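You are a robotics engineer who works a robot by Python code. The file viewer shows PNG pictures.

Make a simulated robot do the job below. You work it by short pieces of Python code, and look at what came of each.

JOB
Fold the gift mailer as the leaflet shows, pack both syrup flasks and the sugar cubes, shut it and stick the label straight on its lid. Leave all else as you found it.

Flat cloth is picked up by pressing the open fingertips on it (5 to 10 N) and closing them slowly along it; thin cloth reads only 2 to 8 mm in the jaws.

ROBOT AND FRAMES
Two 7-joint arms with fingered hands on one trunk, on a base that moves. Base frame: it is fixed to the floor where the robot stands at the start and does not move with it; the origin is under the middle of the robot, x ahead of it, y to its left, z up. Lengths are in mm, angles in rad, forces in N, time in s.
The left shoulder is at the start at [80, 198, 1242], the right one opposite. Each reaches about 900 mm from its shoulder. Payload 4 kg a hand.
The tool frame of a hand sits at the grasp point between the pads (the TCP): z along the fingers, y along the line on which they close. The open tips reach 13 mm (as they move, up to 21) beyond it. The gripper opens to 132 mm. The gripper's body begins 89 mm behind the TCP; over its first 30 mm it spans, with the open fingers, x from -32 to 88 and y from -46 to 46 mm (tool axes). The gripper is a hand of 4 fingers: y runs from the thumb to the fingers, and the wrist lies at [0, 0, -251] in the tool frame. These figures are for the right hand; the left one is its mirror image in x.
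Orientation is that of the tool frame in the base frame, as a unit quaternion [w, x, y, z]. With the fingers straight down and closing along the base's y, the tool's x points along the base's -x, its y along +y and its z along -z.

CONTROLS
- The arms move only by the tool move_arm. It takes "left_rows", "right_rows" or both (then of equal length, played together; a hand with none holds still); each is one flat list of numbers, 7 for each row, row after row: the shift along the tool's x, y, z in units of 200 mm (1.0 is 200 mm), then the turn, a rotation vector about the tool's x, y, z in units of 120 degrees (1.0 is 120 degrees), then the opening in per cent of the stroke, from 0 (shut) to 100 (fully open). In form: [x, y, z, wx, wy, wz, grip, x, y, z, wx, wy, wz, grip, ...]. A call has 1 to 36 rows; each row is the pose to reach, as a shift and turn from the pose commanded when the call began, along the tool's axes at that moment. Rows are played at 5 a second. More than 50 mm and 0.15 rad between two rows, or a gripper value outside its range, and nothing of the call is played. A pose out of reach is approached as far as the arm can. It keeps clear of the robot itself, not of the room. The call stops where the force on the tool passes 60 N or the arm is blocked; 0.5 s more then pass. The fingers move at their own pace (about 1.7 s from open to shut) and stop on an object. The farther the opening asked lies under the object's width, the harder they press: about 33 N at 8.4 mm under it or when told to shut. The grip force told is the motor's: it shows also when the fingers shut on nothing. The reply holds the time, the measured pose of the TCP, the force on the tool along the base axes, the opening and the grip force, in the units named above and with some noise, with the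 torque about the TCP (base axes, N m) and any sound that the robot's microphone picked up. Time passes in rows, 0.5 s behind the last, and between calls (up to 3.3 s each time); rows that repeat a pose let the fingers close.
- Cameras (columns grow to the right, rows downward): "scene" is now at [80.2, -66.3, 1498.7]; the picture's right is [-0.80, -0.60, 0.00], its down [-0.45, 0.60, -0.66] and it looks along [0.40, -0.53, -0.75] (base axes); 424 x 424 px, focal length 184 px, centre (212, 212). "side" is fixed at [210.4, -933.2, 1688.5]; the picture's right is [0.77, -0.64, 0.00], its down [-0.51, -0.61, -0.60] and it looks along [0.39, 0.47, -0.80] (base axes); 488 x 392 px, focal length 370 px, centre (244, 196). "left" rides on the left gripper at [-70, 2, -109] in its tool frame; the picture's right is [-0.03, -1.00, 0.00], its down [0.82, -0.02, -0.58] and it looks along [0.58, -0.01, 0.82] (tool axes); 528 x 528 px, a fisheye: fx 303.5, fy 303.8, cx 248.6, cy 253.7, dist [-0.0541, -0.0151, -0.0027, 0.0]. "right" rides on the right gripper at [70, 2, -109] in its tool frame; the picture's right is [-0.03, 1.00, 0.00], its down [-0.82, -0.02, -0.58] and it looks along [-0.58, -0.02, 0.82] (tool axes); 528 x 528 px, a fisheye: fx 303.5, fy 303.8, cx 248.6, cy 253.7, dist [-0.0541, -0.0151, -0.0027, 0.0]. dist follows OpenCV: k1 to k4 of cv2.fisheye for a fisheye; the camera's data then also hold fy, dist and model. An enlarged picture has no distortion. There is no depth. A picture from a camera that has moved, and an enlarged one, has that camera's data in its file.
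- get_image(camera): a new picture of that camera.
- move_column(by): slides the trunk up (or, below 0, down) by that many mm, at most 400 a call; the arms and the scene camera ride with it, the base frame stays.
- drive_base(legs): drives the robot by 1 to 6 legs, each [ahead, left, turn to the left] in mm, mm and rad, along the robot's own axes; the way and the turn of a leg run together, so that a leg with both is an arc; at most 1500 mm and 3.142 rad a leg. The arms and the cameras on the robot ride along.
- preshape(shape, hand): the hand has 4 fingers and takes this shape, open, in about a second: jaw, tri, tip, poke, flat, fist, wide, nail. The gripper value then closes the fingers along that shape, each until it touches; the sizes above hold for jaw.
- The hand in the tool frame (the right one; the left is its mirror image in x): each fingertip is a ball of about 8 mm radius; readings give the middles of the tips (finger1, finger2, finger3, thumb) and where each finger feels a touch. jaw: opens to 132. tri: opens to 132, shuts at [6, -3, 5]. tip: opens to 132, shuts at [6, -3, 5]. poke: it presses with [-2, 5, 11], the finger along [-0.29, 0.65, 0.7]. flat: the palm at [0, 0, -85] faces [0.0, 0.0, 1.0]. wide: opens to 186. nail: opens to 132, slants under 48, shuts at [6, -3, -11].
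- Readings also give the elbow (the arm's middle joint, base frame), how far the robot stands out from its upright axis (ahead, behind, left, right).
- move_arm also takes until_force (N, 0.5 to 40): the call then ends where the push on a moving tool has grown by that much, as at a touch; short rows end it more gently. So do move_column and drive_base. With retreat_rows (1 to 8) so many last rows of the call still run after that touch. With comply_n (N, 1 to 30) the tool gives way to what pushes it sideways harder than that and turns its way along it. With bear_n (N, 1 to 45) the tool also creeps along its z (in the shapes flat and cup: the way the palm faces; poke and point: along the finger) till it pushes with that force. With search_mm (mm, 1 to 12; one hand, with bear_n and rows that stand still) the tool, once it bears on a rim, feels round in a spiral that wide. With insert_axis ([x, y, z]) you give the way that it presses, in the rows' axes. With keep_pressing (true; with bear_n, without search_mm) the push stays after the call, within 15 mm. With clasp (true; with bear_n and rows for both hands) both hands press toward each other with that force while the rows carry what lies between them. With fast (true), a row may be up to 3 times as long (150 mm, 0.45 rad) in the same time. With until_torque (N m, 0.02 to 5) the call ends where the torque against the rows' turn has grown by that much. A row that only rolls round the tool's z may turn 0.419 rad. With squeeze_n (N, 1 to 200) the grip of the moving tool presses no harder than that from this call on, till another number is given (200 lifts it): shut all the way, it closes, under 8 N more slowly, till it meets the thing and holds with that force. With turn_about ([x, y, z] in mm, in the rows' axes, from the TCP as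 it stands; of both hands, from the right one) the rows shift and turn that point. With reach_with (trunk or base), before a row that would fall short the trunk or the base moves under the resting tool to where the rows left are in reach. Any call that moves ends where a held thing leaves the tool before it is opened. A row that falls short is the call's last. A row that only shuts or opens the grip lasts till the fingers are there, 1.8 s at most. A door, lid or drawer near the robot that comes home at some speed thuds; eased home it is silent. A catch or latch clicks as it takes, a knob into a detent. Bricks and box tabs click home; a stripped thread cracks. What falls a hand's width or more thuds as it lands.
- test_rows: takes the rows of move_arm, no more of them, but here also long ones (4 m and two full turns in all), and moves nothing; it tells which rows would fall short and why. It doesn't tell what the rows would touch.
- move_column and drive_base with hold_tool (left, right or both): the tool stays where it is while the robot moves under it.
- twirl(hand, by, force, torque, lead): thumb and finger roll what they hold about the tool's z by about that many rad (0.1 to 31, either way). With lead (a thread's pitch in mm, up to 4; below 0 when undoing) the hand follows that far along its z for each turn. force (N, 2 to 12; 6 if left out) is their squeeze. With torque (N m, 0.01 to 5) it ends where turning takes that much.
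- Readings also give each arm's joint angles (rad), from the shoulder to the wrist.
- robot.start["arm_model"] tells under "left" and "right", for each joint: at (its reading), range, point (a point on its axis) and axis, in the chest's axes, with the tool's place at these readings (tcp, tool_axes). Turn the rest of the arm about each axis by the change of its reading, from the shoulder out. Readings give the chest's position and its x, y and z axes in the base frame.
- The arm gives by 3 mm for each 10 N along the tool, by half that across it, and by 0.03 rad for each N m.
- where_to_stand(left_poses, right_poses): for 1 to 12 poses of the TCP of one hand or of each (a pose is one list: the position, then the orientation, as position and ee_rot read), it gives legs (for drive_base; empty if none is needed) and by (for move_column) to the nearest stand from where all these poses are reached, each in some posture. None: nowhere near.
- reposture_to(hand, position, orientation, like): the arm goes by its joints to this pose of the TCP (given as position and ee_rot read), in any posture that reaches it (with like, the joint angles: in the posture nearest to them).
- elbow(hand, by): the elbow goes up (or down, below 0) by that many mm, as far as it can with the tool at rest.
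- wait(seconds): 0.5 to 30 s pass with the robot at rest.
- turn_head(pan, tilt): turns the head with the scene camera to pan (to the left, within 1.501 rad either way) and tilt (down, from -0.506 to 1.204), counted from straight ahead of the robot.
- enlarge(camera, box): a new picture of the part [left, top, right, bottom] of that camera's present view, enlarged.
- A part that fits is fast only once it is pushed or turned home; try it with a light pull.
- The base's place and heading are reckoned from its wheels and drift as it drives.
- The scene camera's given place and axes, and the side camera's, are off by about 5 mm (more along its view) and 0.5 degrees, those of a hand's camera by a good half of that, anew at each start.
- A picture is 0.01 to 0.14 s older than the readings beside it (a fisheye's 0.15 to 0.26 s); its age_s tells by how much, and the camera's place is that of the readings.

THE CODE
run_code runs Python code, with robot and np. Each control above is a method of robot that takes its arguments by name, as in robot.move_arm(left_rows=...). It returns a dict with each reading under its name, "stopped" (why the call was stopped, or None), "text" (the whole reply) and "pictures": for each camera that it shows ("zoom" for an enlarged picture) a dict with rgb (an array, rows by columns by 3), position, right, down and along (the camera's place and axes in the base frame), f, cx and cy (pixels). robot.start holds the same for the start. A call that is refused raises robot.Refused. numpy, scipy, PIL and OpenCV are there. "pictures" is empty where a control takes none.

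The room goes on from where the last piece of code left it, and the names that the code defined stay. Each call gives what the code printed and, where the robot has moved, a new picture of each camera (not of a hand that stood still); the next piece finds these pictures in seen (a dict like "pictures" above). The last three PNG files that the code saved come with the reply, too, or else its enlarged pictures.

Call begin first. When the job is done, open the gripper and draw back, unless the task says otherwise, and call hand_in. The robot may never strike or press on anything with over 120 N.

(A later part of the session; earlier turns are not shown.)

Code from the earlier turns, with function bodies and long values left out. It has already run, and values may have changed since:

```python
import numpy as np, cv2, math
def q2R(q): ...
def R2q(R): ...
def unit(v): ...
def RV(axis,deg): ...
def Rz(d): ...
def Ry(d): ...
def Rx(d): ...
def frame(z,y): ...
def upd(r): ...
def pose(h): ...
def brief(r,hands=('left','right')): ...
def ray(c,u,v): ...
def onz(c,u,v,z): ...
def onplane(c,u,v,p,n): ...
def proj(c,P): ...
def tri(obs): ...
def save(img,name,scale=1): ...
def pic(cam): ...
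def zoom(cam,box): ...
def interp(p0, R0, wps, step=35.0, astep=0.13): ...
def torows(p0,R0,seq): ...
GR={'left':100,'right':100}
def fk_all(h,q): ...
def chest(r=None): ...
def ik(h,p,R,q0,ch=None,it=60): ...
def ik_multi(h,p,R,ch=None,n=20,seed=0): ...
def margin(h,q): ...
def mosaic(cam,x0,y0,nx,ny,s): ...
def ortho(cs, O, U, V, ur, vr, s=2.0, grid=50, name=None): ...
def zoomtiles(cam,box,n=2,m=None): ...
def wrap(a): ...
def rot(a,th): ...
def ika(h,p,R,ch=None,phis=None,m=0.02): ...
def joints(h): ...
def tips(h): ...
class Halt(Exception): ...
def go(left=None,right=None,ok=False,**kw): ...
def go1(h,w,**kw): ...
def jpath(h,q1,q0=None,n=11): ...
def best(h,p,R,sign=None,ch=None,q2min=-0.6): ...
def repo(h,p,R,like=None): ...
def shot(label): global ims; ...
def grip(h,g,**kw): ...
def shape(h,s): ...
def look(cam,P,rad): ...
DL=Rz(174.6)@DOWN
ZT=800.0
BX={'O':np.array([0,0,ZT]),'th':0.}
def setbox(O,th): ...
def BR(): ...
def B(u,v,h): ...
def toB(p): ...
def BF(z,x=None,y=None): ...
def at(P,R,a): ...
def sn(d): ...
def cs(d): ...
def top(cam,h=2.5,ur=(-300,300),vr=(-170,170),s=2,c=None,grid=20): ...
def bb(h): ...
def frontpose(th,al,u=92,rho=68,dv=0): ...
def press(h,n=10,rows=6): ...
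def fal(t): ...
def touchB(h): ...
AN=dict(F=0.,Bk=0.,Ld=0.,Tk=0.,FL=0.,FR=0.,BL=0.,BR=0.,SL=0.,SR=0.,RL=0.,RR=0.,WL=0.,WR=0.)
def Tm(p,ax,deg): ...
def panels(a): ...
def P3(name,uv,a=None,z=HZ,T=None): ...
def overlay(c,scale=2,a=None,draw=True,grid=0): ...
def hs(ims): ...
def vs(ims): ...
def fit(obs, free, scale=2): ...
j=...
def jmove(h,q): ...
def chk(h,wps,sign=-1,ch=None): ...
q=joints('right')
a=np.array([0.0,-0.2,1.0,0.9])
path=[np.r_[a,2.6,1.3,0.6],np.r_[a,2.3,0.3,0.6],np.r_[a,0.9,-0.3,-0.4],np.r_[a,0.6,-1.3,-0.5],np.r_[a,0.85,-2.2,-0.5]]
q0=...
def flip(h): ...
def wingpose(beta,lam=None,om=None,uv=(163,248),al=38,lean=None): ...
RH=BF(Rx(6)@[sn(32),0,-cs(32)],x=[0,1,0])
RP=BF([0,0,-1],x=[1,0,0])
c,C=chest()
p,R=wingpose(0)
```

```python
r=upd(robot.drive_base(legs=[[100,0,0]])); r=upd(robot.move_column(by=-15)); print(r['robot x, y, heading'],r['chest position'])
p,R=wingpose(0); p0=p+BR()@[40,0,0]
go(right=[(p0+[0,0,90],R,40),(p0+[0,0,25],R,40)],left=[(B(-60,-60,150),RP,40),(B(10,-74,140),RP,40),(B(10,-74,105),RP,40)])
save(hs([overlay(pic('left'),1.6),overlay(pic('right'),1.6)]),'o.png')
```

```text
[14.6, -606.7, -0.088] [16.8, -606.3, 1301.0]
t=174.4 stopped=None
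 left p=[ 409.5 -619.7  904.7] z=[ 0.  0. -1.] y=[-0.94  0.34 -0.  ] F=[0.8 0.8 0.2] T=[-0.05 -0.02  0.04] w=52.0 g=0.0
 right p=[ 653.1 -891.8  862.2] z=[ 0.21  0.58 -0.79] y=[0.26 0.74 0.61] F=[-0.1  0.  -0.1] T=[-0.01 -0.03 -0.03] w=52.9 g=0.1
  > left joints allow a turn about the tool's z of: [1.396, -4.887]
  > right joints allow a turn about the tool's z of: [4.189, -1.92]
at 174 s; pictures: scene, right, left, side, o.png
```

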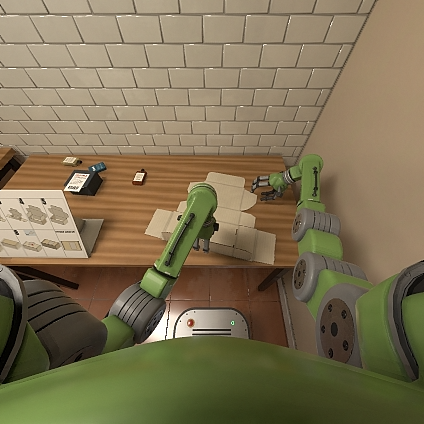

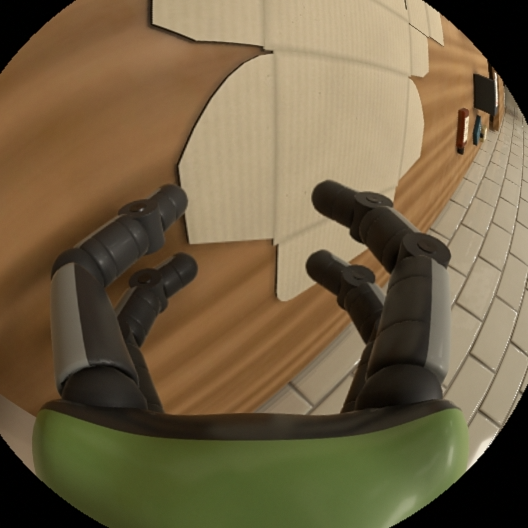

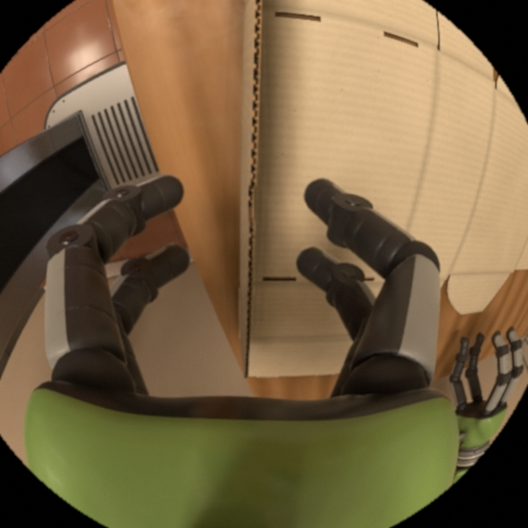

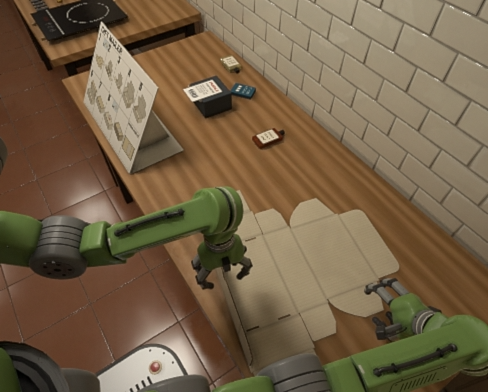

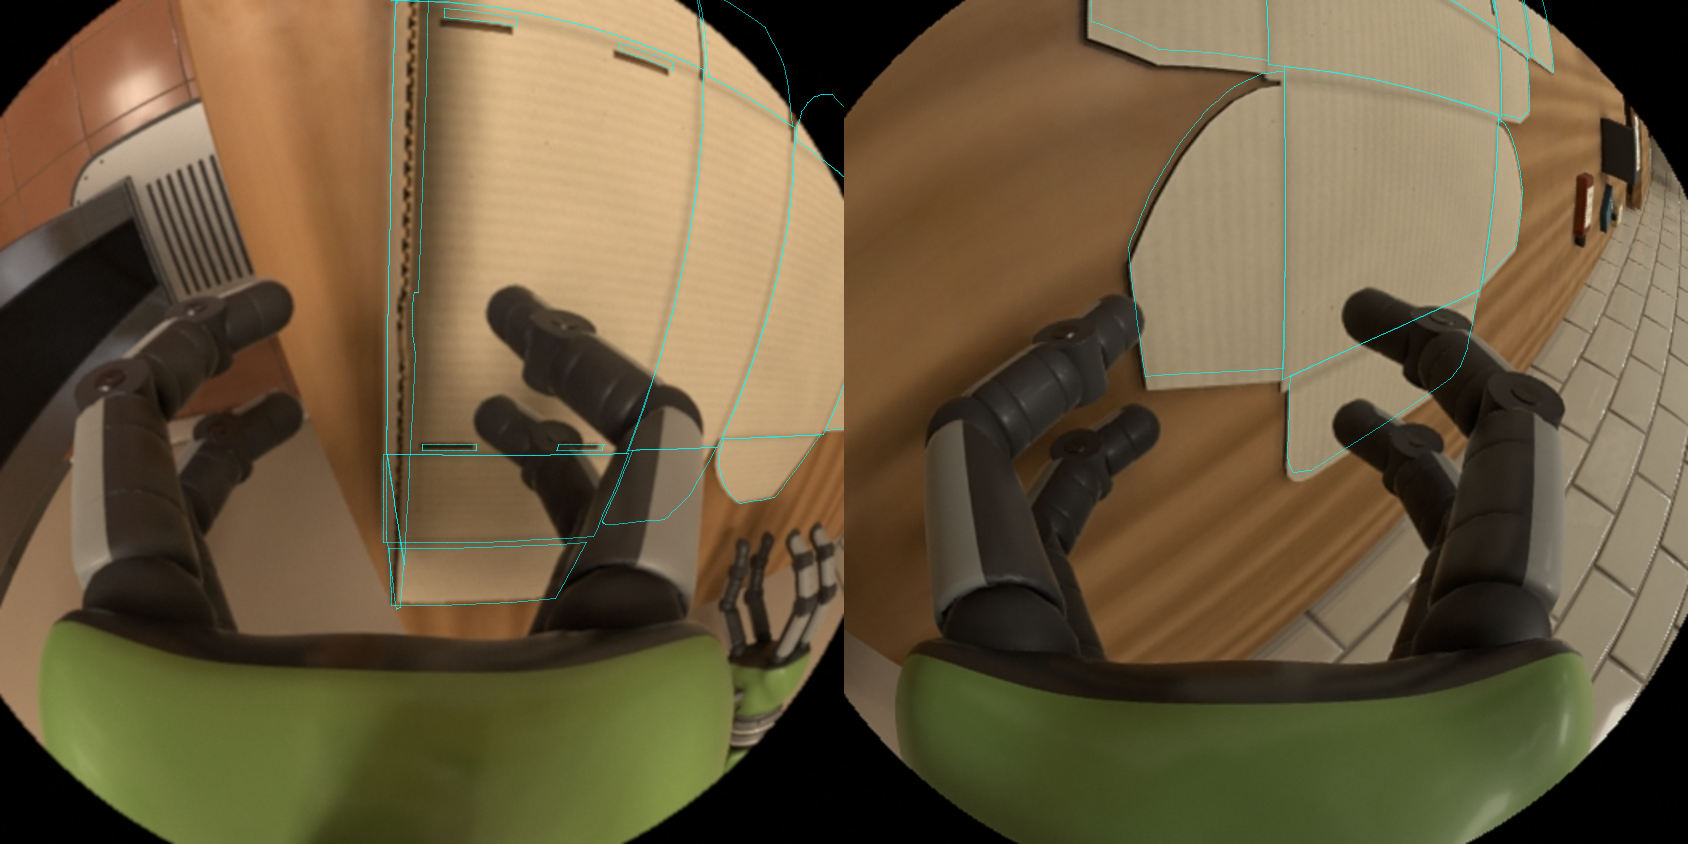

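```python
go(left=[(B(10,-75,58),RP,40)],quiet=True)
r=grip('left',0,squeeze_n=20); brief(r,('left',))
p,R=pose('left'); piv=B(-118,-76,0); ax=BR()[:,1]
pinch0=(p,R)
w=[(piv+RV(ax,-a)@(p-piv)+[0,0,1],RV(ax,-a)@R,0) for a in (1.5,3,4.5,6,7)]
go(left=w); bb('left')
```

```text
t=178.0 stopped=None
 left p=[ 407.6 -620.5  857.1] z=[-0. -0. -1.] y=[-0.94  0.34 -0.  ] F=[0.7 0.2 0.3] T=[ 0.02  0.02 -0.08] w=0.0 g=19.9
  > left_mean force: [0.05, 0.03, 0.1]
  > left_touch: [[-18.1, 2.4, 4.6], [17.9, 2.3, 4.0], [18.2, -0.7, 3.9], [-17.7, -0.6, 4.9]]
  > right_mean force: [0.18, -0.04, -0.02]
  > left joints allow a turn about the tool's z of: [1.396, -5.061]
t=179.4 stopped=None
 left p=[ 410.  -613.7  874.7] z=[-0.04 -0.11 -0.99] y=[-0.94  0.34  0.  ] F=[-0.8  0.4  0.2] T=[ 0.18 -0.11  0.  ] w=0.0 g=20.1
  > left_touch: [[-17.8, 2.2, 5.0], [18.0, 2.5, 5.4], [18.1, -1.3, 4.1], [-18.3, -0.9, 4.7]]
  > left joints allow a turn about the tool's z of: [1.222, -5.236]
left B [  2.26 -74.93  74.7 ] tips [[-14.3, -82.0, 67.6], [19.8, -82.1, 72.2], [20.4, -68.7, 72.6], [-15.3, -70.3, 67.4]] F [-0.11 -0.89  0.2 ] q [-0.41 -0.53  1.24  1.22  1.07 -2.45 -2.  ]
at 179 s; pictures: scene, left, side
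```

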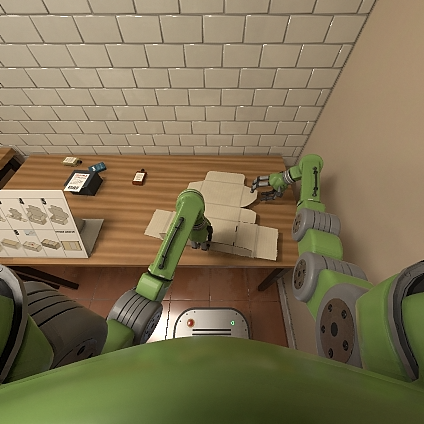

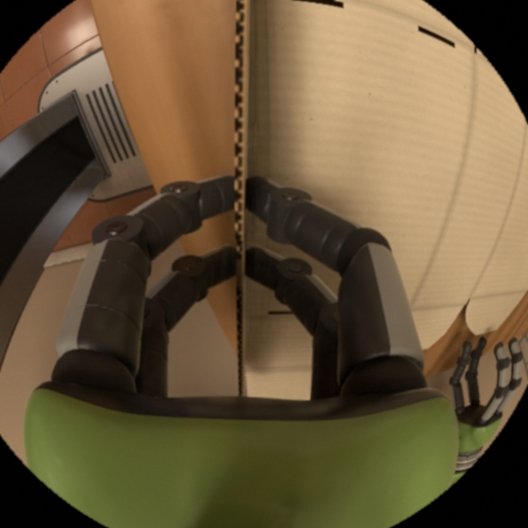

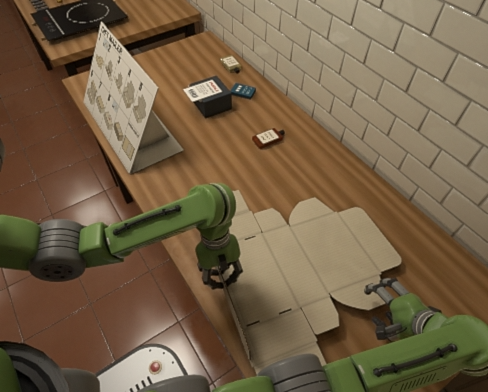

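```python
setbox(B(0,2,0),BX['th'])
p,R=wingpose(0); p0=p+BR()@[40,0,3]
go(right=[(p0,R,40)],step=8); bb('right')
c=pic('right'); z=zoom('right',[60,100,400,440]); save(z['rgb'],'o.png',1.5)
```

```text
t=180.4 stopped=None
 right p=[ 655.9 -891.1  840.3] z=[ 0.21  0.58 -0.79] y=[0.26 0.74 0.61] F=[ 0.5  0.1 -0.8] T=[ 0.   -0.01  0.02] w=52.9 g=0.0
  > left_touch: [[-17.9, 2.4, 4.5], [18.8, 2.1, 4.7], [17.9, -1.2, 4.2], [-18.1, -1.6, 4.5]]
  > right joints allow a turn about the tool's z of: [4.189, -1.92]
right B [180.25 248.24  40.3 ] tips [[150.2, 230.5, 57.5], [150.4, 265.5, 57.2], [203.8, 266.1, 14.9], [204.4, 230.2, 15.5]] F [-0.26  0.44 -0.8 ] q [ 0.32  0.76  0.22  0.46  1.24 -1.82 -1.13]
at 180 s; pictures: scene, right, side, o.png
```

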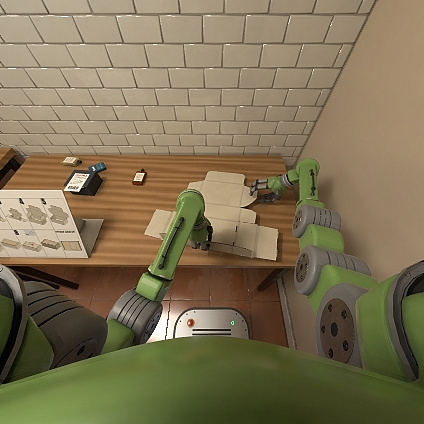

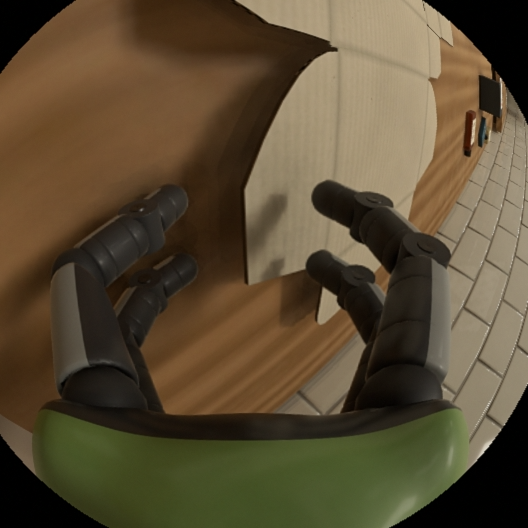

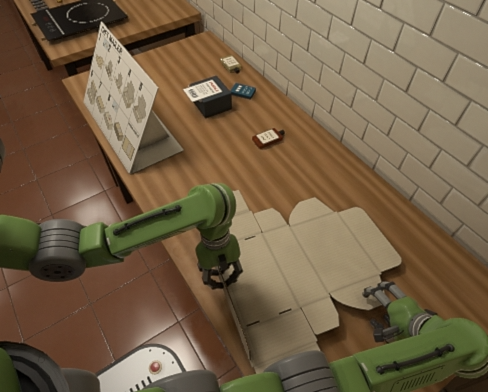

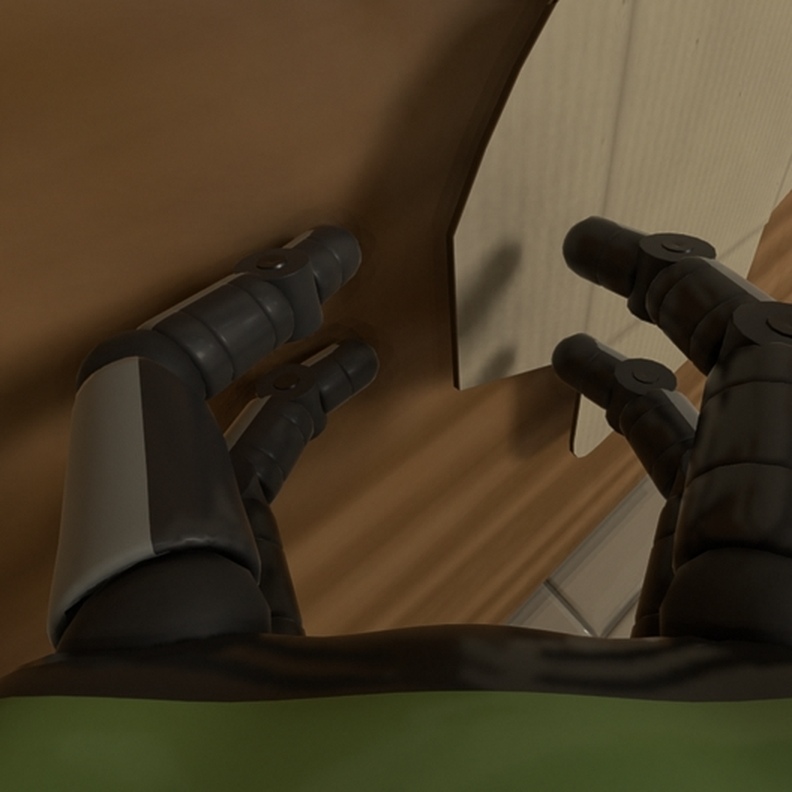

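```python
p,R=wingpose(0)
go(right=[(p+BR()@[-4,0,1],R,40)],step=8); bb('right')
go(left=[(pinch0[0]+[0,0,0.5],pinch0[1],0,5)]); bb('left')
grip('left',35)
go(left=[(B(5,-72,125),RP,35),(B(-50,-35,130),RH,0),(B(-55,-26,40),RH,0,4)]); bb('left')
r=go(left=[(B(-55,-26,8),RH,0)],step=3,until_force=2); bb('left')
```

```text
t=182.1 stopped=None
 right p=[ 670.4 -849.7  836. ] z=[ 0.21  0.58 -0.79] y=[0.27 0.74 0.61] F=[ 0.1 -0.7  0.2] T=[0.   0.01 0.  ] w=52.9 g=0.1
  > left_touch: [[-18.8, 2.1, 5.3], [18.5, 1.8, 4.6], [17.6, -0.9, 3.7], [-18.6, -0.8, 4.9]]
  > right joints allow a turn about the tool's z of: [4.189, -1.92]
right B [136.38 247.9   36.  ] tips [[106.2, 230.4, 53.2], [106.7, 265.4, 52.9], [160.1, 265.5, 10.7], [160.4, 229.6, 11.2]] F [0.63 0.33 0.2 ] q [ 0.24  0.73  0.23  0.48  1.21 -1.76 -1.09]
t=183.4 stopped=None
 left p=[ 408.9 -619.7  857.5] z=[ 0.   -0.01 -1.  ] y=[-0.94  0.34 -0.  ] F=[0.1 0.  0.8] T=[ 0.04 -0.04  0.06] w=0.0 g=20.6
  > left_touch: [[-19.0, 2.2, 5.1], [18.3, 1.8, 5.7], [19.8, -1.3, 4.9], [-18.1, -0.8, 4.4]]
  > right_touch: [-, -, -, [19.4, -36.1, -24.2]]
  > left joints allow a turn about the tool's z of: [1.396, -5.061]
left B [  8.28 -75.94  57.5 ] tips [[-9.0, -83.0, 52.2], [26.4, -82.2, 52.3], [26.0, -69.6, 53.4], [-10.0, -71.3, 52.3]] F [-0.03  0.09  0.8 ] q [-0.51 -0.49  1.18  1.21  0.93 -2.42 -1.96]
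t=189.3 stopped=None
 left p=[ 475.2 -579.4  841.7] z=[-0.1  -0.53 -0.84] y=[-0.29 -0.79  0.53] F=[ 0.9  0.3 -0.5] T=[0.   0.   0.03] w=0.1 g=20.0
  > right_touch: [-, -, -, [19.3, -34.5, -20.1]]
  > left joints allow a turn about the tool's z of: [2.269, -4.189]
left B [-52.06 -27.16  41.7 ] tips [[-46.0, -44.6, 38.3], [-47.8, -8.1, 41.3], [-56.6, -9.1, 35.5], [-53.5, -44.7, 34.3]] F [-0.59  0.75 -0.5 ] q [ 0.01 -0.41  1.23  0.87  1.33 -2.16 -0.98]
t=191.5 stopped=stopped in row 9 (left hand): the force on the tool changed by as much as was asked; the commanded pose now lies on the row's line, as far along as the tool got
 left p=[ 477.  -576.2  822.1] z=[-0.1  -0.53 -0.84] y=[-0.29 -0.8   0.53] F=[-0.1  0.3  1. ] T=[-0.02  0.04 -0.01] w=0.1 g=20.1
  > right_touch: [-, -, -, [18.7, -33.8, -20.2]]
  > left joints allow a turn about the tool's z of: [2.269, -4.189]
  > stopped in row 9 (left hand): the force on the tool changed by as much as was asked; the commanded pose now lies on the row's line, as far along as the tool got
left B [-55.68 -26.54  22.1 ] tips [[-49.7, -44.0, 18.7], [-51.5, -7.5, 21.7], [-60.3, -8.5, 15.9], [-57.1, -44.1, 14.7]] F [-0.25 -0.2   1.  ] q [ 0.02 -0.38  1.17  0.86  1.29 -2.11 -1.04]
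at 192 s; pictures: scene, right, left, side
```

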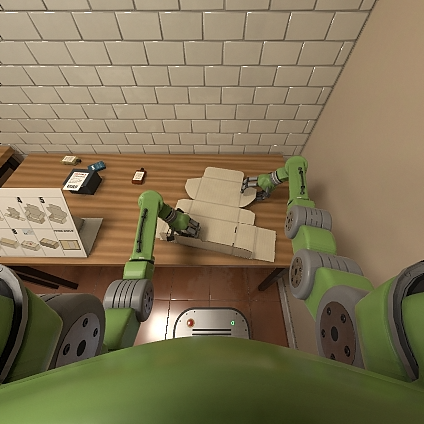

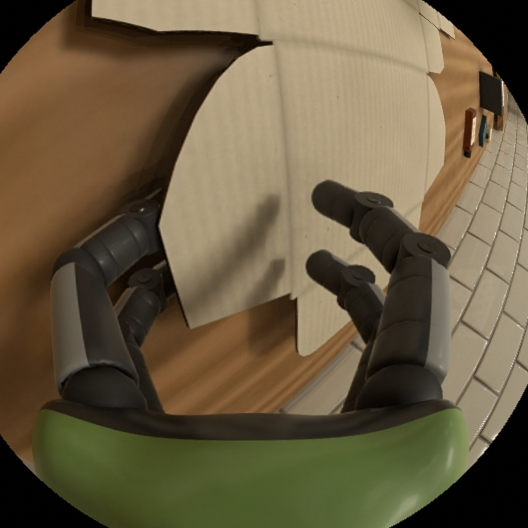

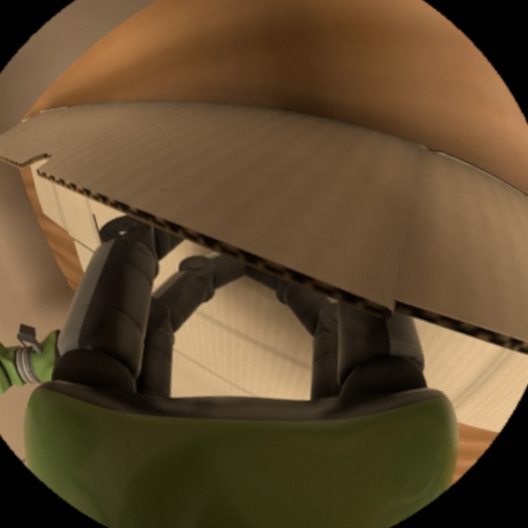

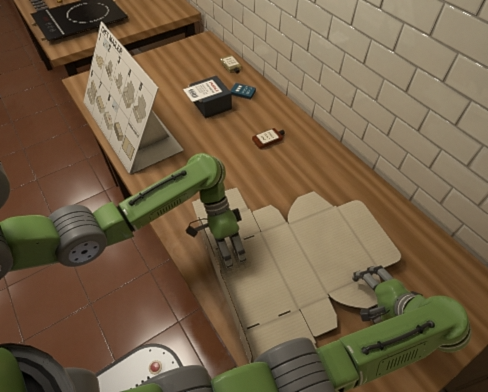

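```python
def pressv(h,n=20,rows=8):
    p,R=pose(h); ax=R.T@[0,0,-1]
    r=upd(robot.move_arm(**{h+'_rows':[0,0,0,0,0,0,float(GR[h])]*rows},bear_n=n,keep_pressing=True,insert_axis=[float(a) for a in ax])); bb(h); return r
try:
    r=pressv('left',24); brief(r,('left',))
except robot.Refused as e: print('refused',e)
AN['F']=95
cS=look('side',B(0,100,0),260); cH=look('scene',B(0,100,0),280)
save(hs([overlay(cH,2),overlay(cS,2)]),'o.png')
```

```text
left B [-57.52 -24.66  15.  ] tips [[-47.9, -42.2, 12.8], [-51.8, -5.6, 13.8], [-60.6, -5.8, 10.2], [-56.2, -43.3, 10.7]] F [-2.66 -4.14 24.7 ] q [ 0.02 -0.35  1.14  0.85  1.28 -2.09 -1.07]
t=193.4 stopped=None
 left p=[ 479.4 -575.1  815. ] z=[-0.1  -0.53 -0.84] y=[-0.29 -0.79  0.53] F=[-3.   3.9 24.7] T=[ 0.05  0.27 -0.04] w=0.1 g=20.1
  > left_mean force: [-2.86, 3.43, 17.51]
  > right_mean force: [0.48, -0.28, -1.01]
  > right_touch: [-, -, -, [19.2, -33.8, -19.1]]
  > left joints allow a turn about the tool's z of: [2.094, -4.363]
at 193 s; pictures: scene, left, side, o.png
```

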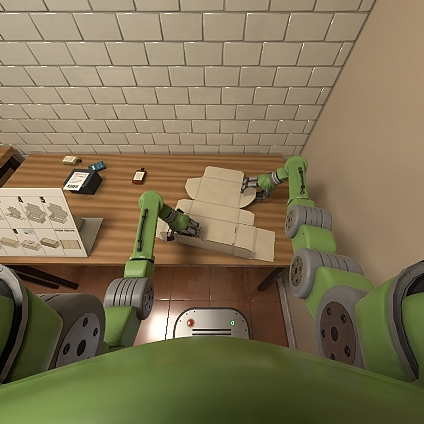

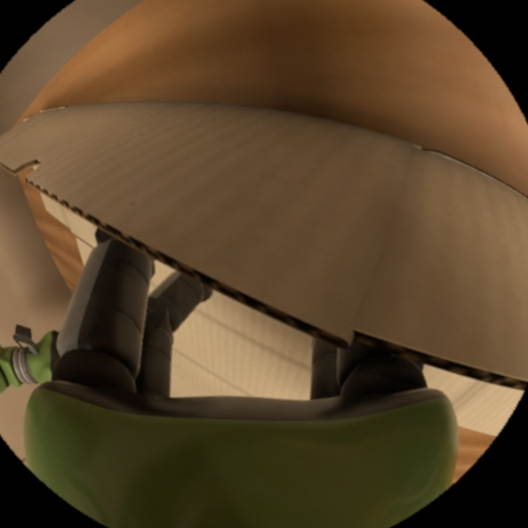

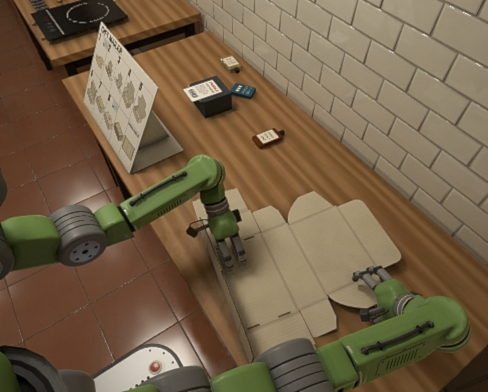

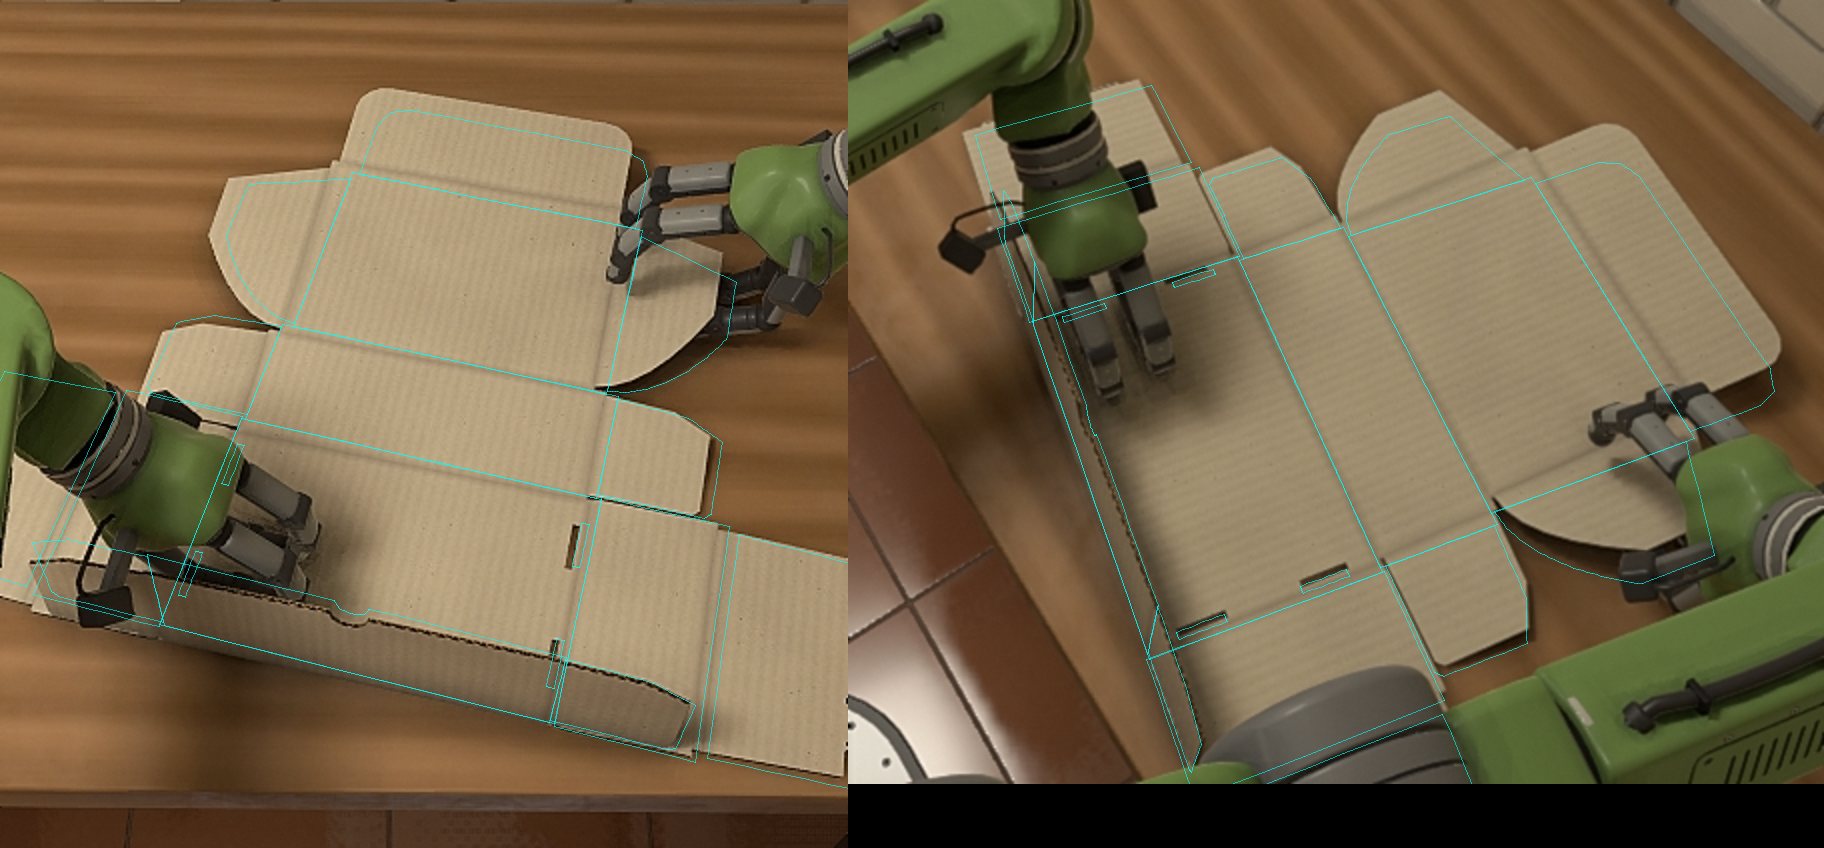

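```python
setbox(B(-3,-1,0),BX['th']+0.7)
w=[(*wingpose(b,uv=(160,248)),40) for b in np.arange(3,56,4)]
go(right=w,test=True)
w+=[w[-1]]*2
r=go(right=w); bb('right')
AN.update(Bk=55,Ld=20,WR=20)
cS=look('side',B(0,100,80),260); cH=look('scene',B(0,100,80),280)
save(hs([overlay(cH,2),overlay(cS,2)]),'o.png')
```

```text
every row is in reach
right fingertips at the last pose, as now bent (base frame): [[496.0, -808.0, 957.0], [513.0, -785.0, 978.0], [571.0, -820.0, 969.0], [554.0, -843.0, 947.0]]
t=197.1 stopped=None
 right p=[ 531.6 -815.9  968.2] z=[ 0.22  0.57 -0.79] y=[-0.85  0.51  0.14] F=[ 0.8 -2.3  0.1] T=[ 0.02  0.02 -0.09] w=51.6 g=0.1
  > left_mean force: [-2.14, 4.2, 23.22]
  > right_mean force: [0.32, -3.36, -0.2]
  > right_touch: [-, -, [-20.0, -27.7, 6.6], -]
  > right joints allow a turn about the tool's z of: [4.887, -1.745]
right B [155.77 104.95 168.2 ] tips [[159.2, 67.4, 158.5], [132.6, 76.5, 179.3], [146.0, 141.6, 171.3], [173.2, 134.0, 148.6]] F [1.91 1.51 0.1 ] q [ 0.27 -0.08  1.01  1.14  1.75 -2.56 -1.56]
at 197 s; pictures: scene, right, side, o.png
```

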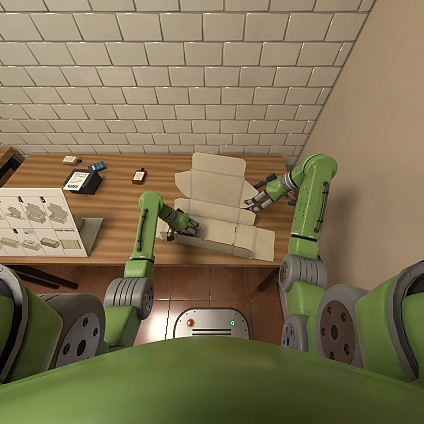

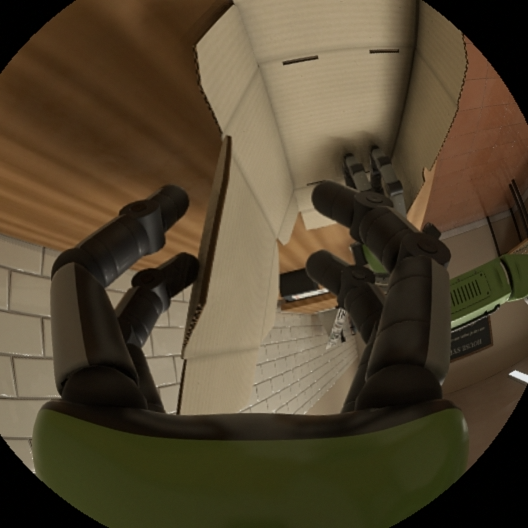

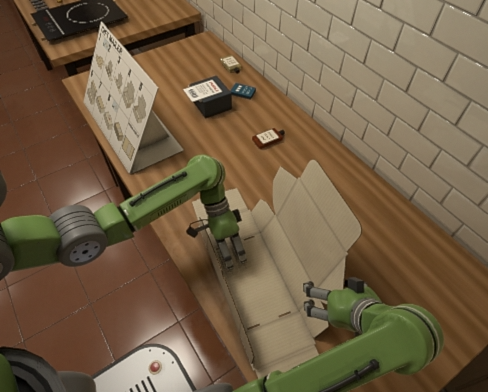

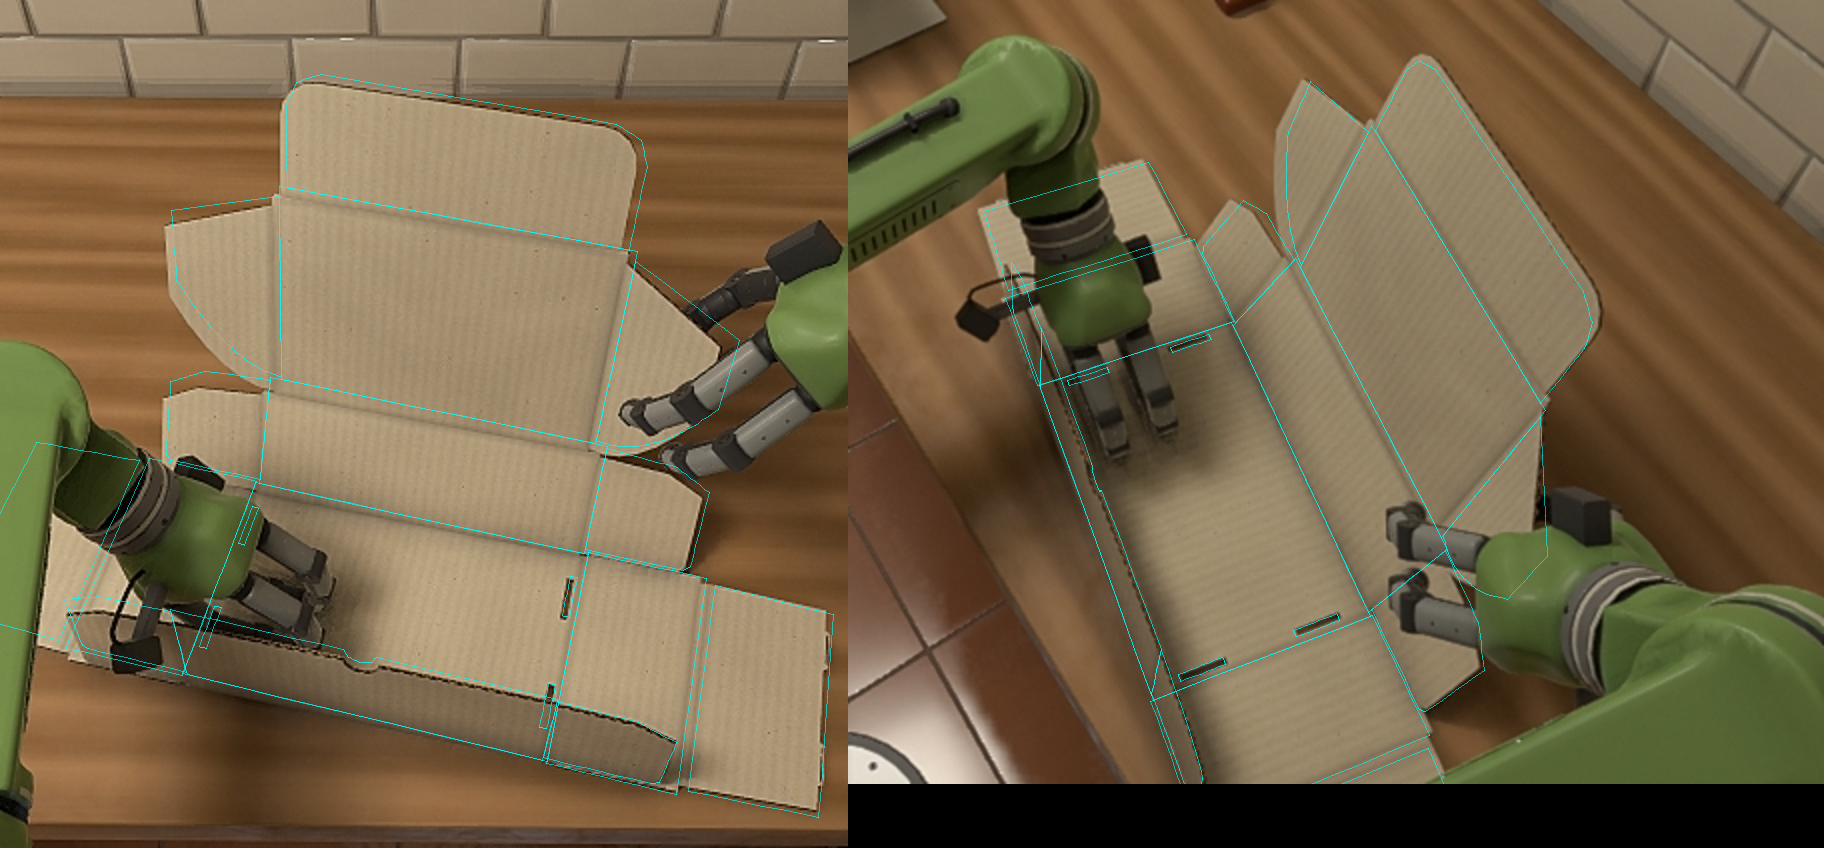

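```python
w=[(*wingpose(b,uv=(160,246),om=26),40) for b in np.arange(57,106,4)]
go(right=w,test=True)
w+=[w[-1]]*2
r=go(right=w); bb('right')
AN.update(Bk=105,Ld=20,WR=26)
cS=look('side',B(0,50,80),260); cH=look('scene',B(0,50,80),280)
save(hs([overlay(cH,2),overlay(cS,2)]),'o.png')
```

```text
every row is in reach
right fingertips at the last pose, as now bent (base frame): [[361.0, -777.0, 917.0], [365.0, -748.0, 939.0], [427.0, -769.0, 954.0], [423.0, -798.0, 933.0]]
t=200.6 stopped=None
 right p=[ 389.6 -774.2  942.3] z=[ 0.38  0.53 -0.76] y=[-0.92  0.32 -0.23] F=[ 2.7 -1.3  1.1] T=[ 0.03 -0.02 -0.05] w=53.0 g=0.0
  > left_mean force: [-0.75, 2.76, 22.78]
  > right_mean force: [2.53, -1.82, 1.71]
  > right_touch: [-, -, [-20.3, -33.0, 8.5], -]
  > right joints allow a turn about the tool's z of: [0.524, -1.222]
right B [162.7  -42.89 142.3 ] tips [[173.5, -72.7, 119.8], [146.1, -77.5, 141.1], [144.8, -7.7, 158.2], [173.3, -5.9, 135.6]] F [0.35 2.98 1.1 ] q [ 0.33 -0.66  0.84  1.95  1.62 -2.39 -2.09]
at 201 s; pictures: scene, right, side, o.png
```

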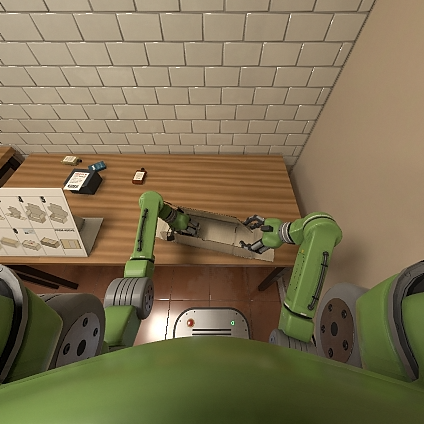

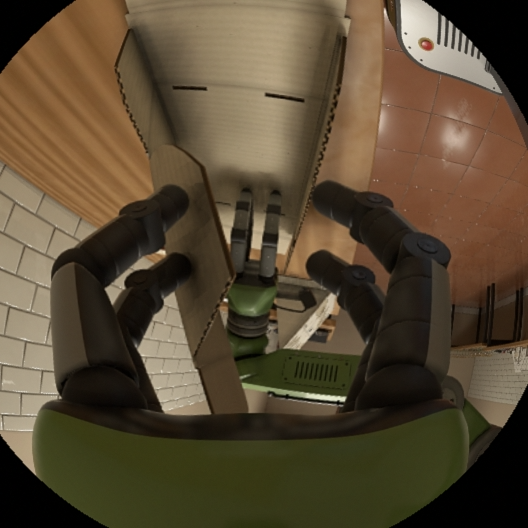

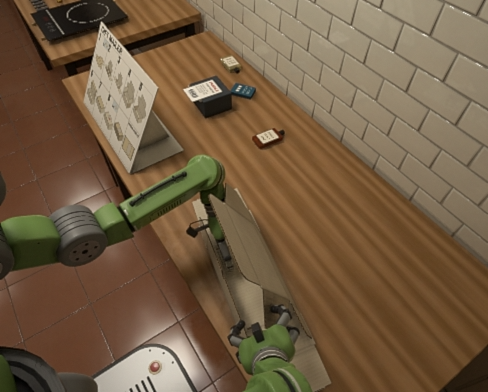

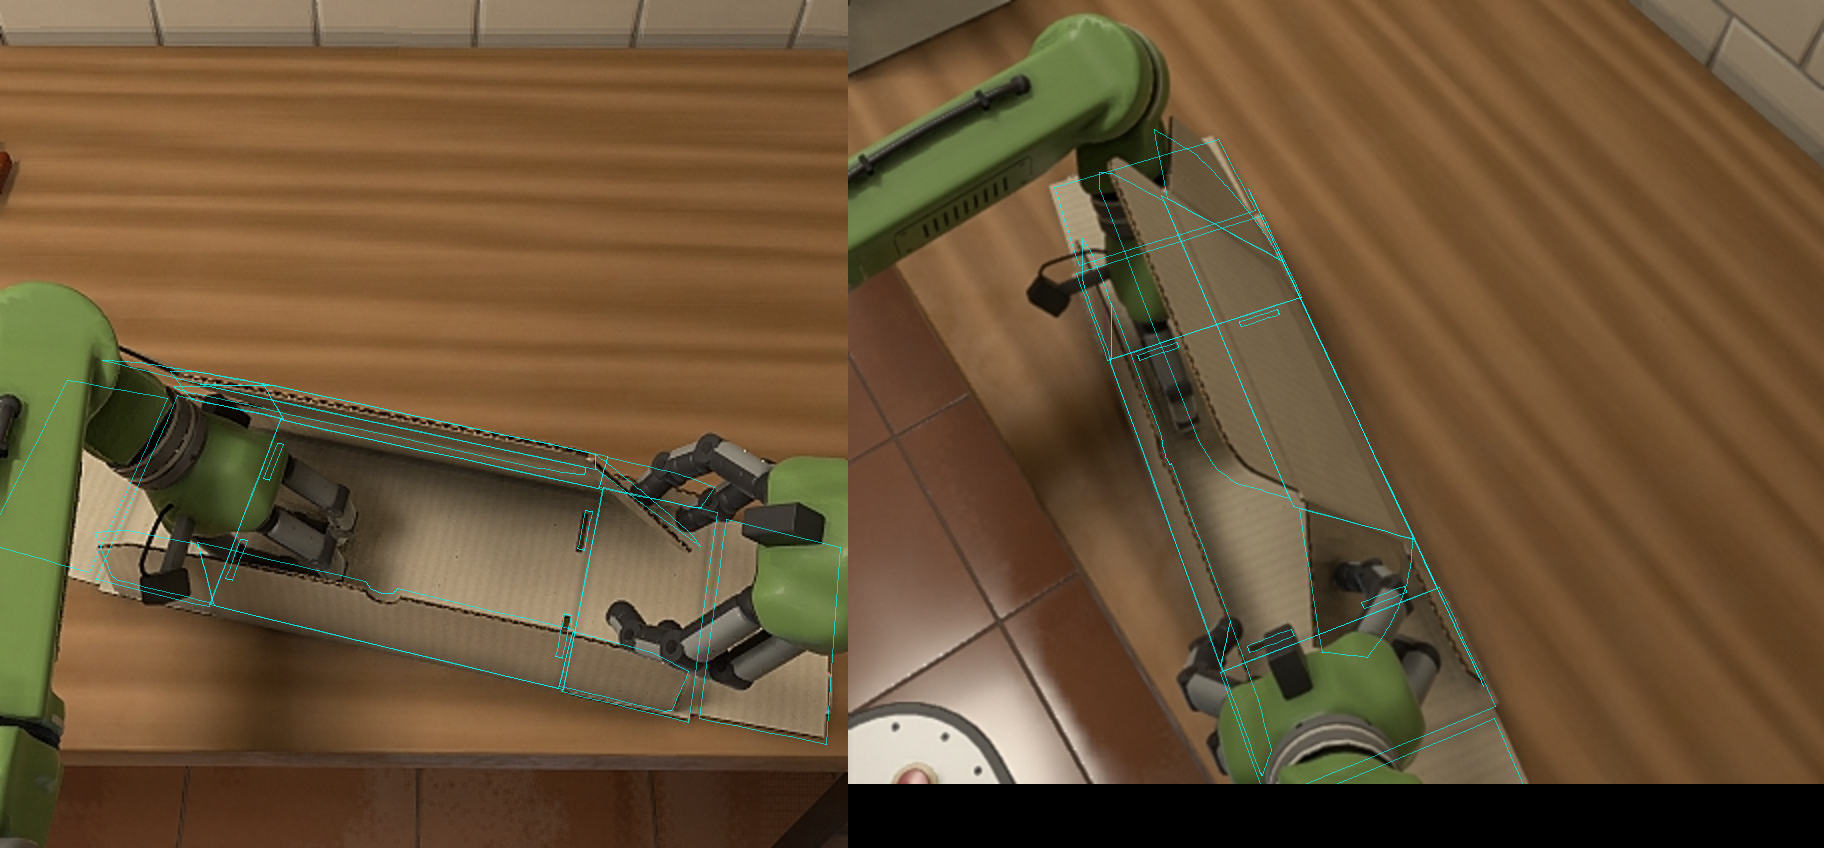

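```python
w=[(*wingpose(b,uv=(160,246),om=26),40) for b in (108,111,114)]
w+=[w[-1]]*3
r=go(right=w); bb('right')
r=upd(robot.wait(seconds=8)); brief(r,('right',))
w=[(*wingpose(b,uv=(160,246),om=26),40) for b in np.arange(110,53,-5)]
r=go(right=w); bb('right')
AN.update(Bk=86,Ld=3,WR=3)
cS=look('side',B(0,50,100),260); cH=look('scene',B(0,50,100),280); cR=pic('right')
save(hs([overlay(cR,1.6),overlay(cS,2)]),'o.png')
```

```text
t=202.3 stopped=None
 right p=[ 373.5 -768.8  923.9] z=[ 0.39  0.51 -0.76] y=[-0.91  0.32 -0.26] F=[ 0.2 -2.7  0.9] T=[ 0.04 -0.08 -0.05] w=51.7 g=0.1
  > left_mean force: [-0.87, 2.64, 23.04]
  > right_mean force: [0.8, -1.94, 1.16]
  > right_touch: [-, -, [-22.8, -30.6, 14.3], -]
  > right joints allow a turn about the tool's z of: [0.349, -0.873]
right B [162.85 -59.87 123.9 ] tips [[173.7, -89.3, 100.9], [146.0, -94.3, 121.6], [145.3, -32.0, 138.8], [173.9, -22.8, 118.2]] F [2.49 1.07 0.9 ] q [ 0.33 -0.7   0.73  2.05  1.53 -2.29 -2.2 ]
t=210.3 stopped=None
 right p=[ 373.6 -768.6  923.5] z=[ 0.39  0.51 -0.76] y=[-0.91  0.32 -0.26] F=[ 1.  -1.2  0.6] T=[ 0.04 -0.01 -0.08] w=52.7 g=0.0
  > left_mean force: [-1.14, 3.09, 22.68]
  > right_mean force: [0.21, -1.39, 0.59]
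  > right_touch: [-, -, [-22.4, -33.9, 14.7], -]
t=213.8 stopped=None
 right p=[ 527.5 -814.7  965.5] z=[ 0.22  0.57 -0.79] y=[-0.85  0.5   0.13] F=[0.4 0.5 0. ] T=[0.03 0.   0.  ] w=52.6 g=0.0
  > right joints allow a turn about the tool's z of: [4.887, -1.745]
right B [155.97 100.68 165.5 ] tips [[159.7, 63.3, 155.6], [133.0, 71.9, 176.4], [146.3, 138.4, 168.6], [173.1, 130.0, 146.1]] F [-0.6   0.21  0.  ] q [ 0.27 -0.1   1.02  1.15  1.74 -2.55 -1.58]
at 214 s; pictures: scene, right, side, o.png
```

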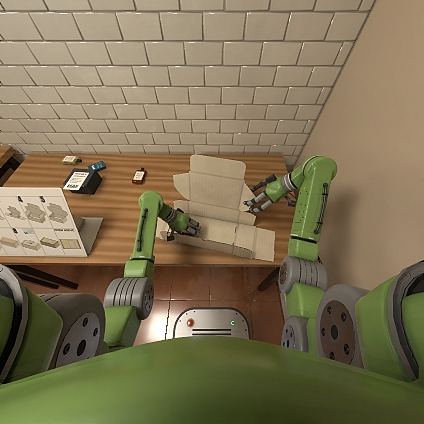

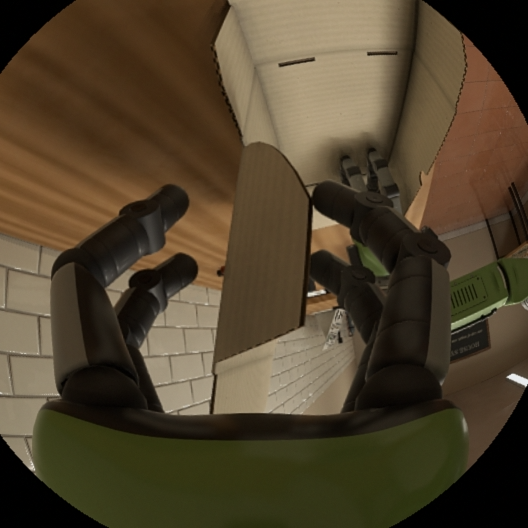

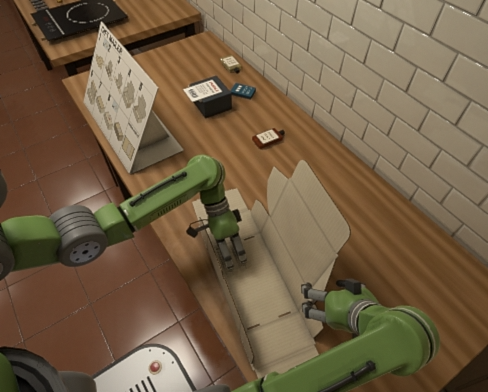

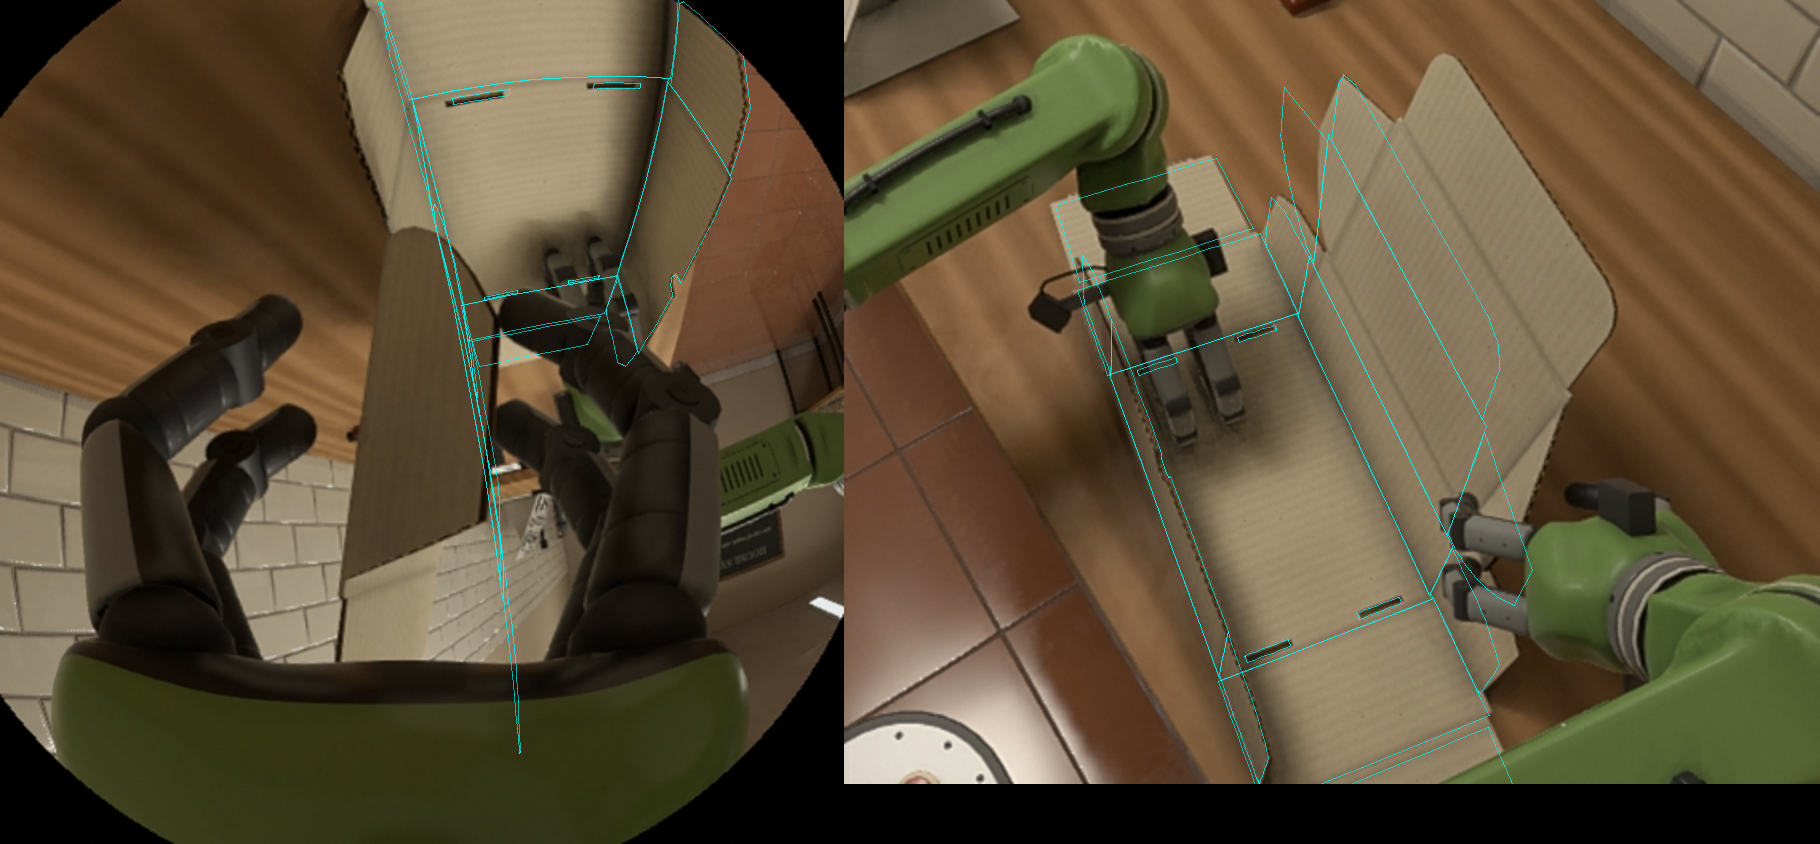

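```python
p,R=pose('right')
go(right=[(p+BR()@[0,-8,0],R,60),(p+BR()@[90,-8,30],R,60)],quiet=True)
def backpose(beta,u=88,rho=62,al=25,dv=0):
    R=BF([-sn(al),0,-cs(al)],x=[1,0,0]); P=B(u,76.5+rho*cs(beta)+9.3*sn(beta)+dv,1.25+rho*sn(beta)-9.3*cs(beta))
    return at(P,R,[0,74,5]),R
chk('right',[backpose(b) for b in (55,90,118)])
AN.update(Bk=77,Ld=5,WR=28)
cS=look('side',B(0,50,100),260); cH=look('scene',B(0,50,100),280); cR=pic('right')
save(hs([overlay(cR,1.6),overlay(cS,2)]),'o.png')
```

```text
(array([ 0.05,  0.52,  0.23,  0.99,  1.1 , -2.02, -2.22]), 0.68)
(array([ 0.04,  0.27,  0.56,  0.99,  1.15, -2.11, -2.13]), 0.75)
(array([ 0.03,  0.2 ,  0.47,  1.21,  1.21, -2.2 , -2.03]), 0.66)
at 215 s; pictures: scene, right, side, o.png
```

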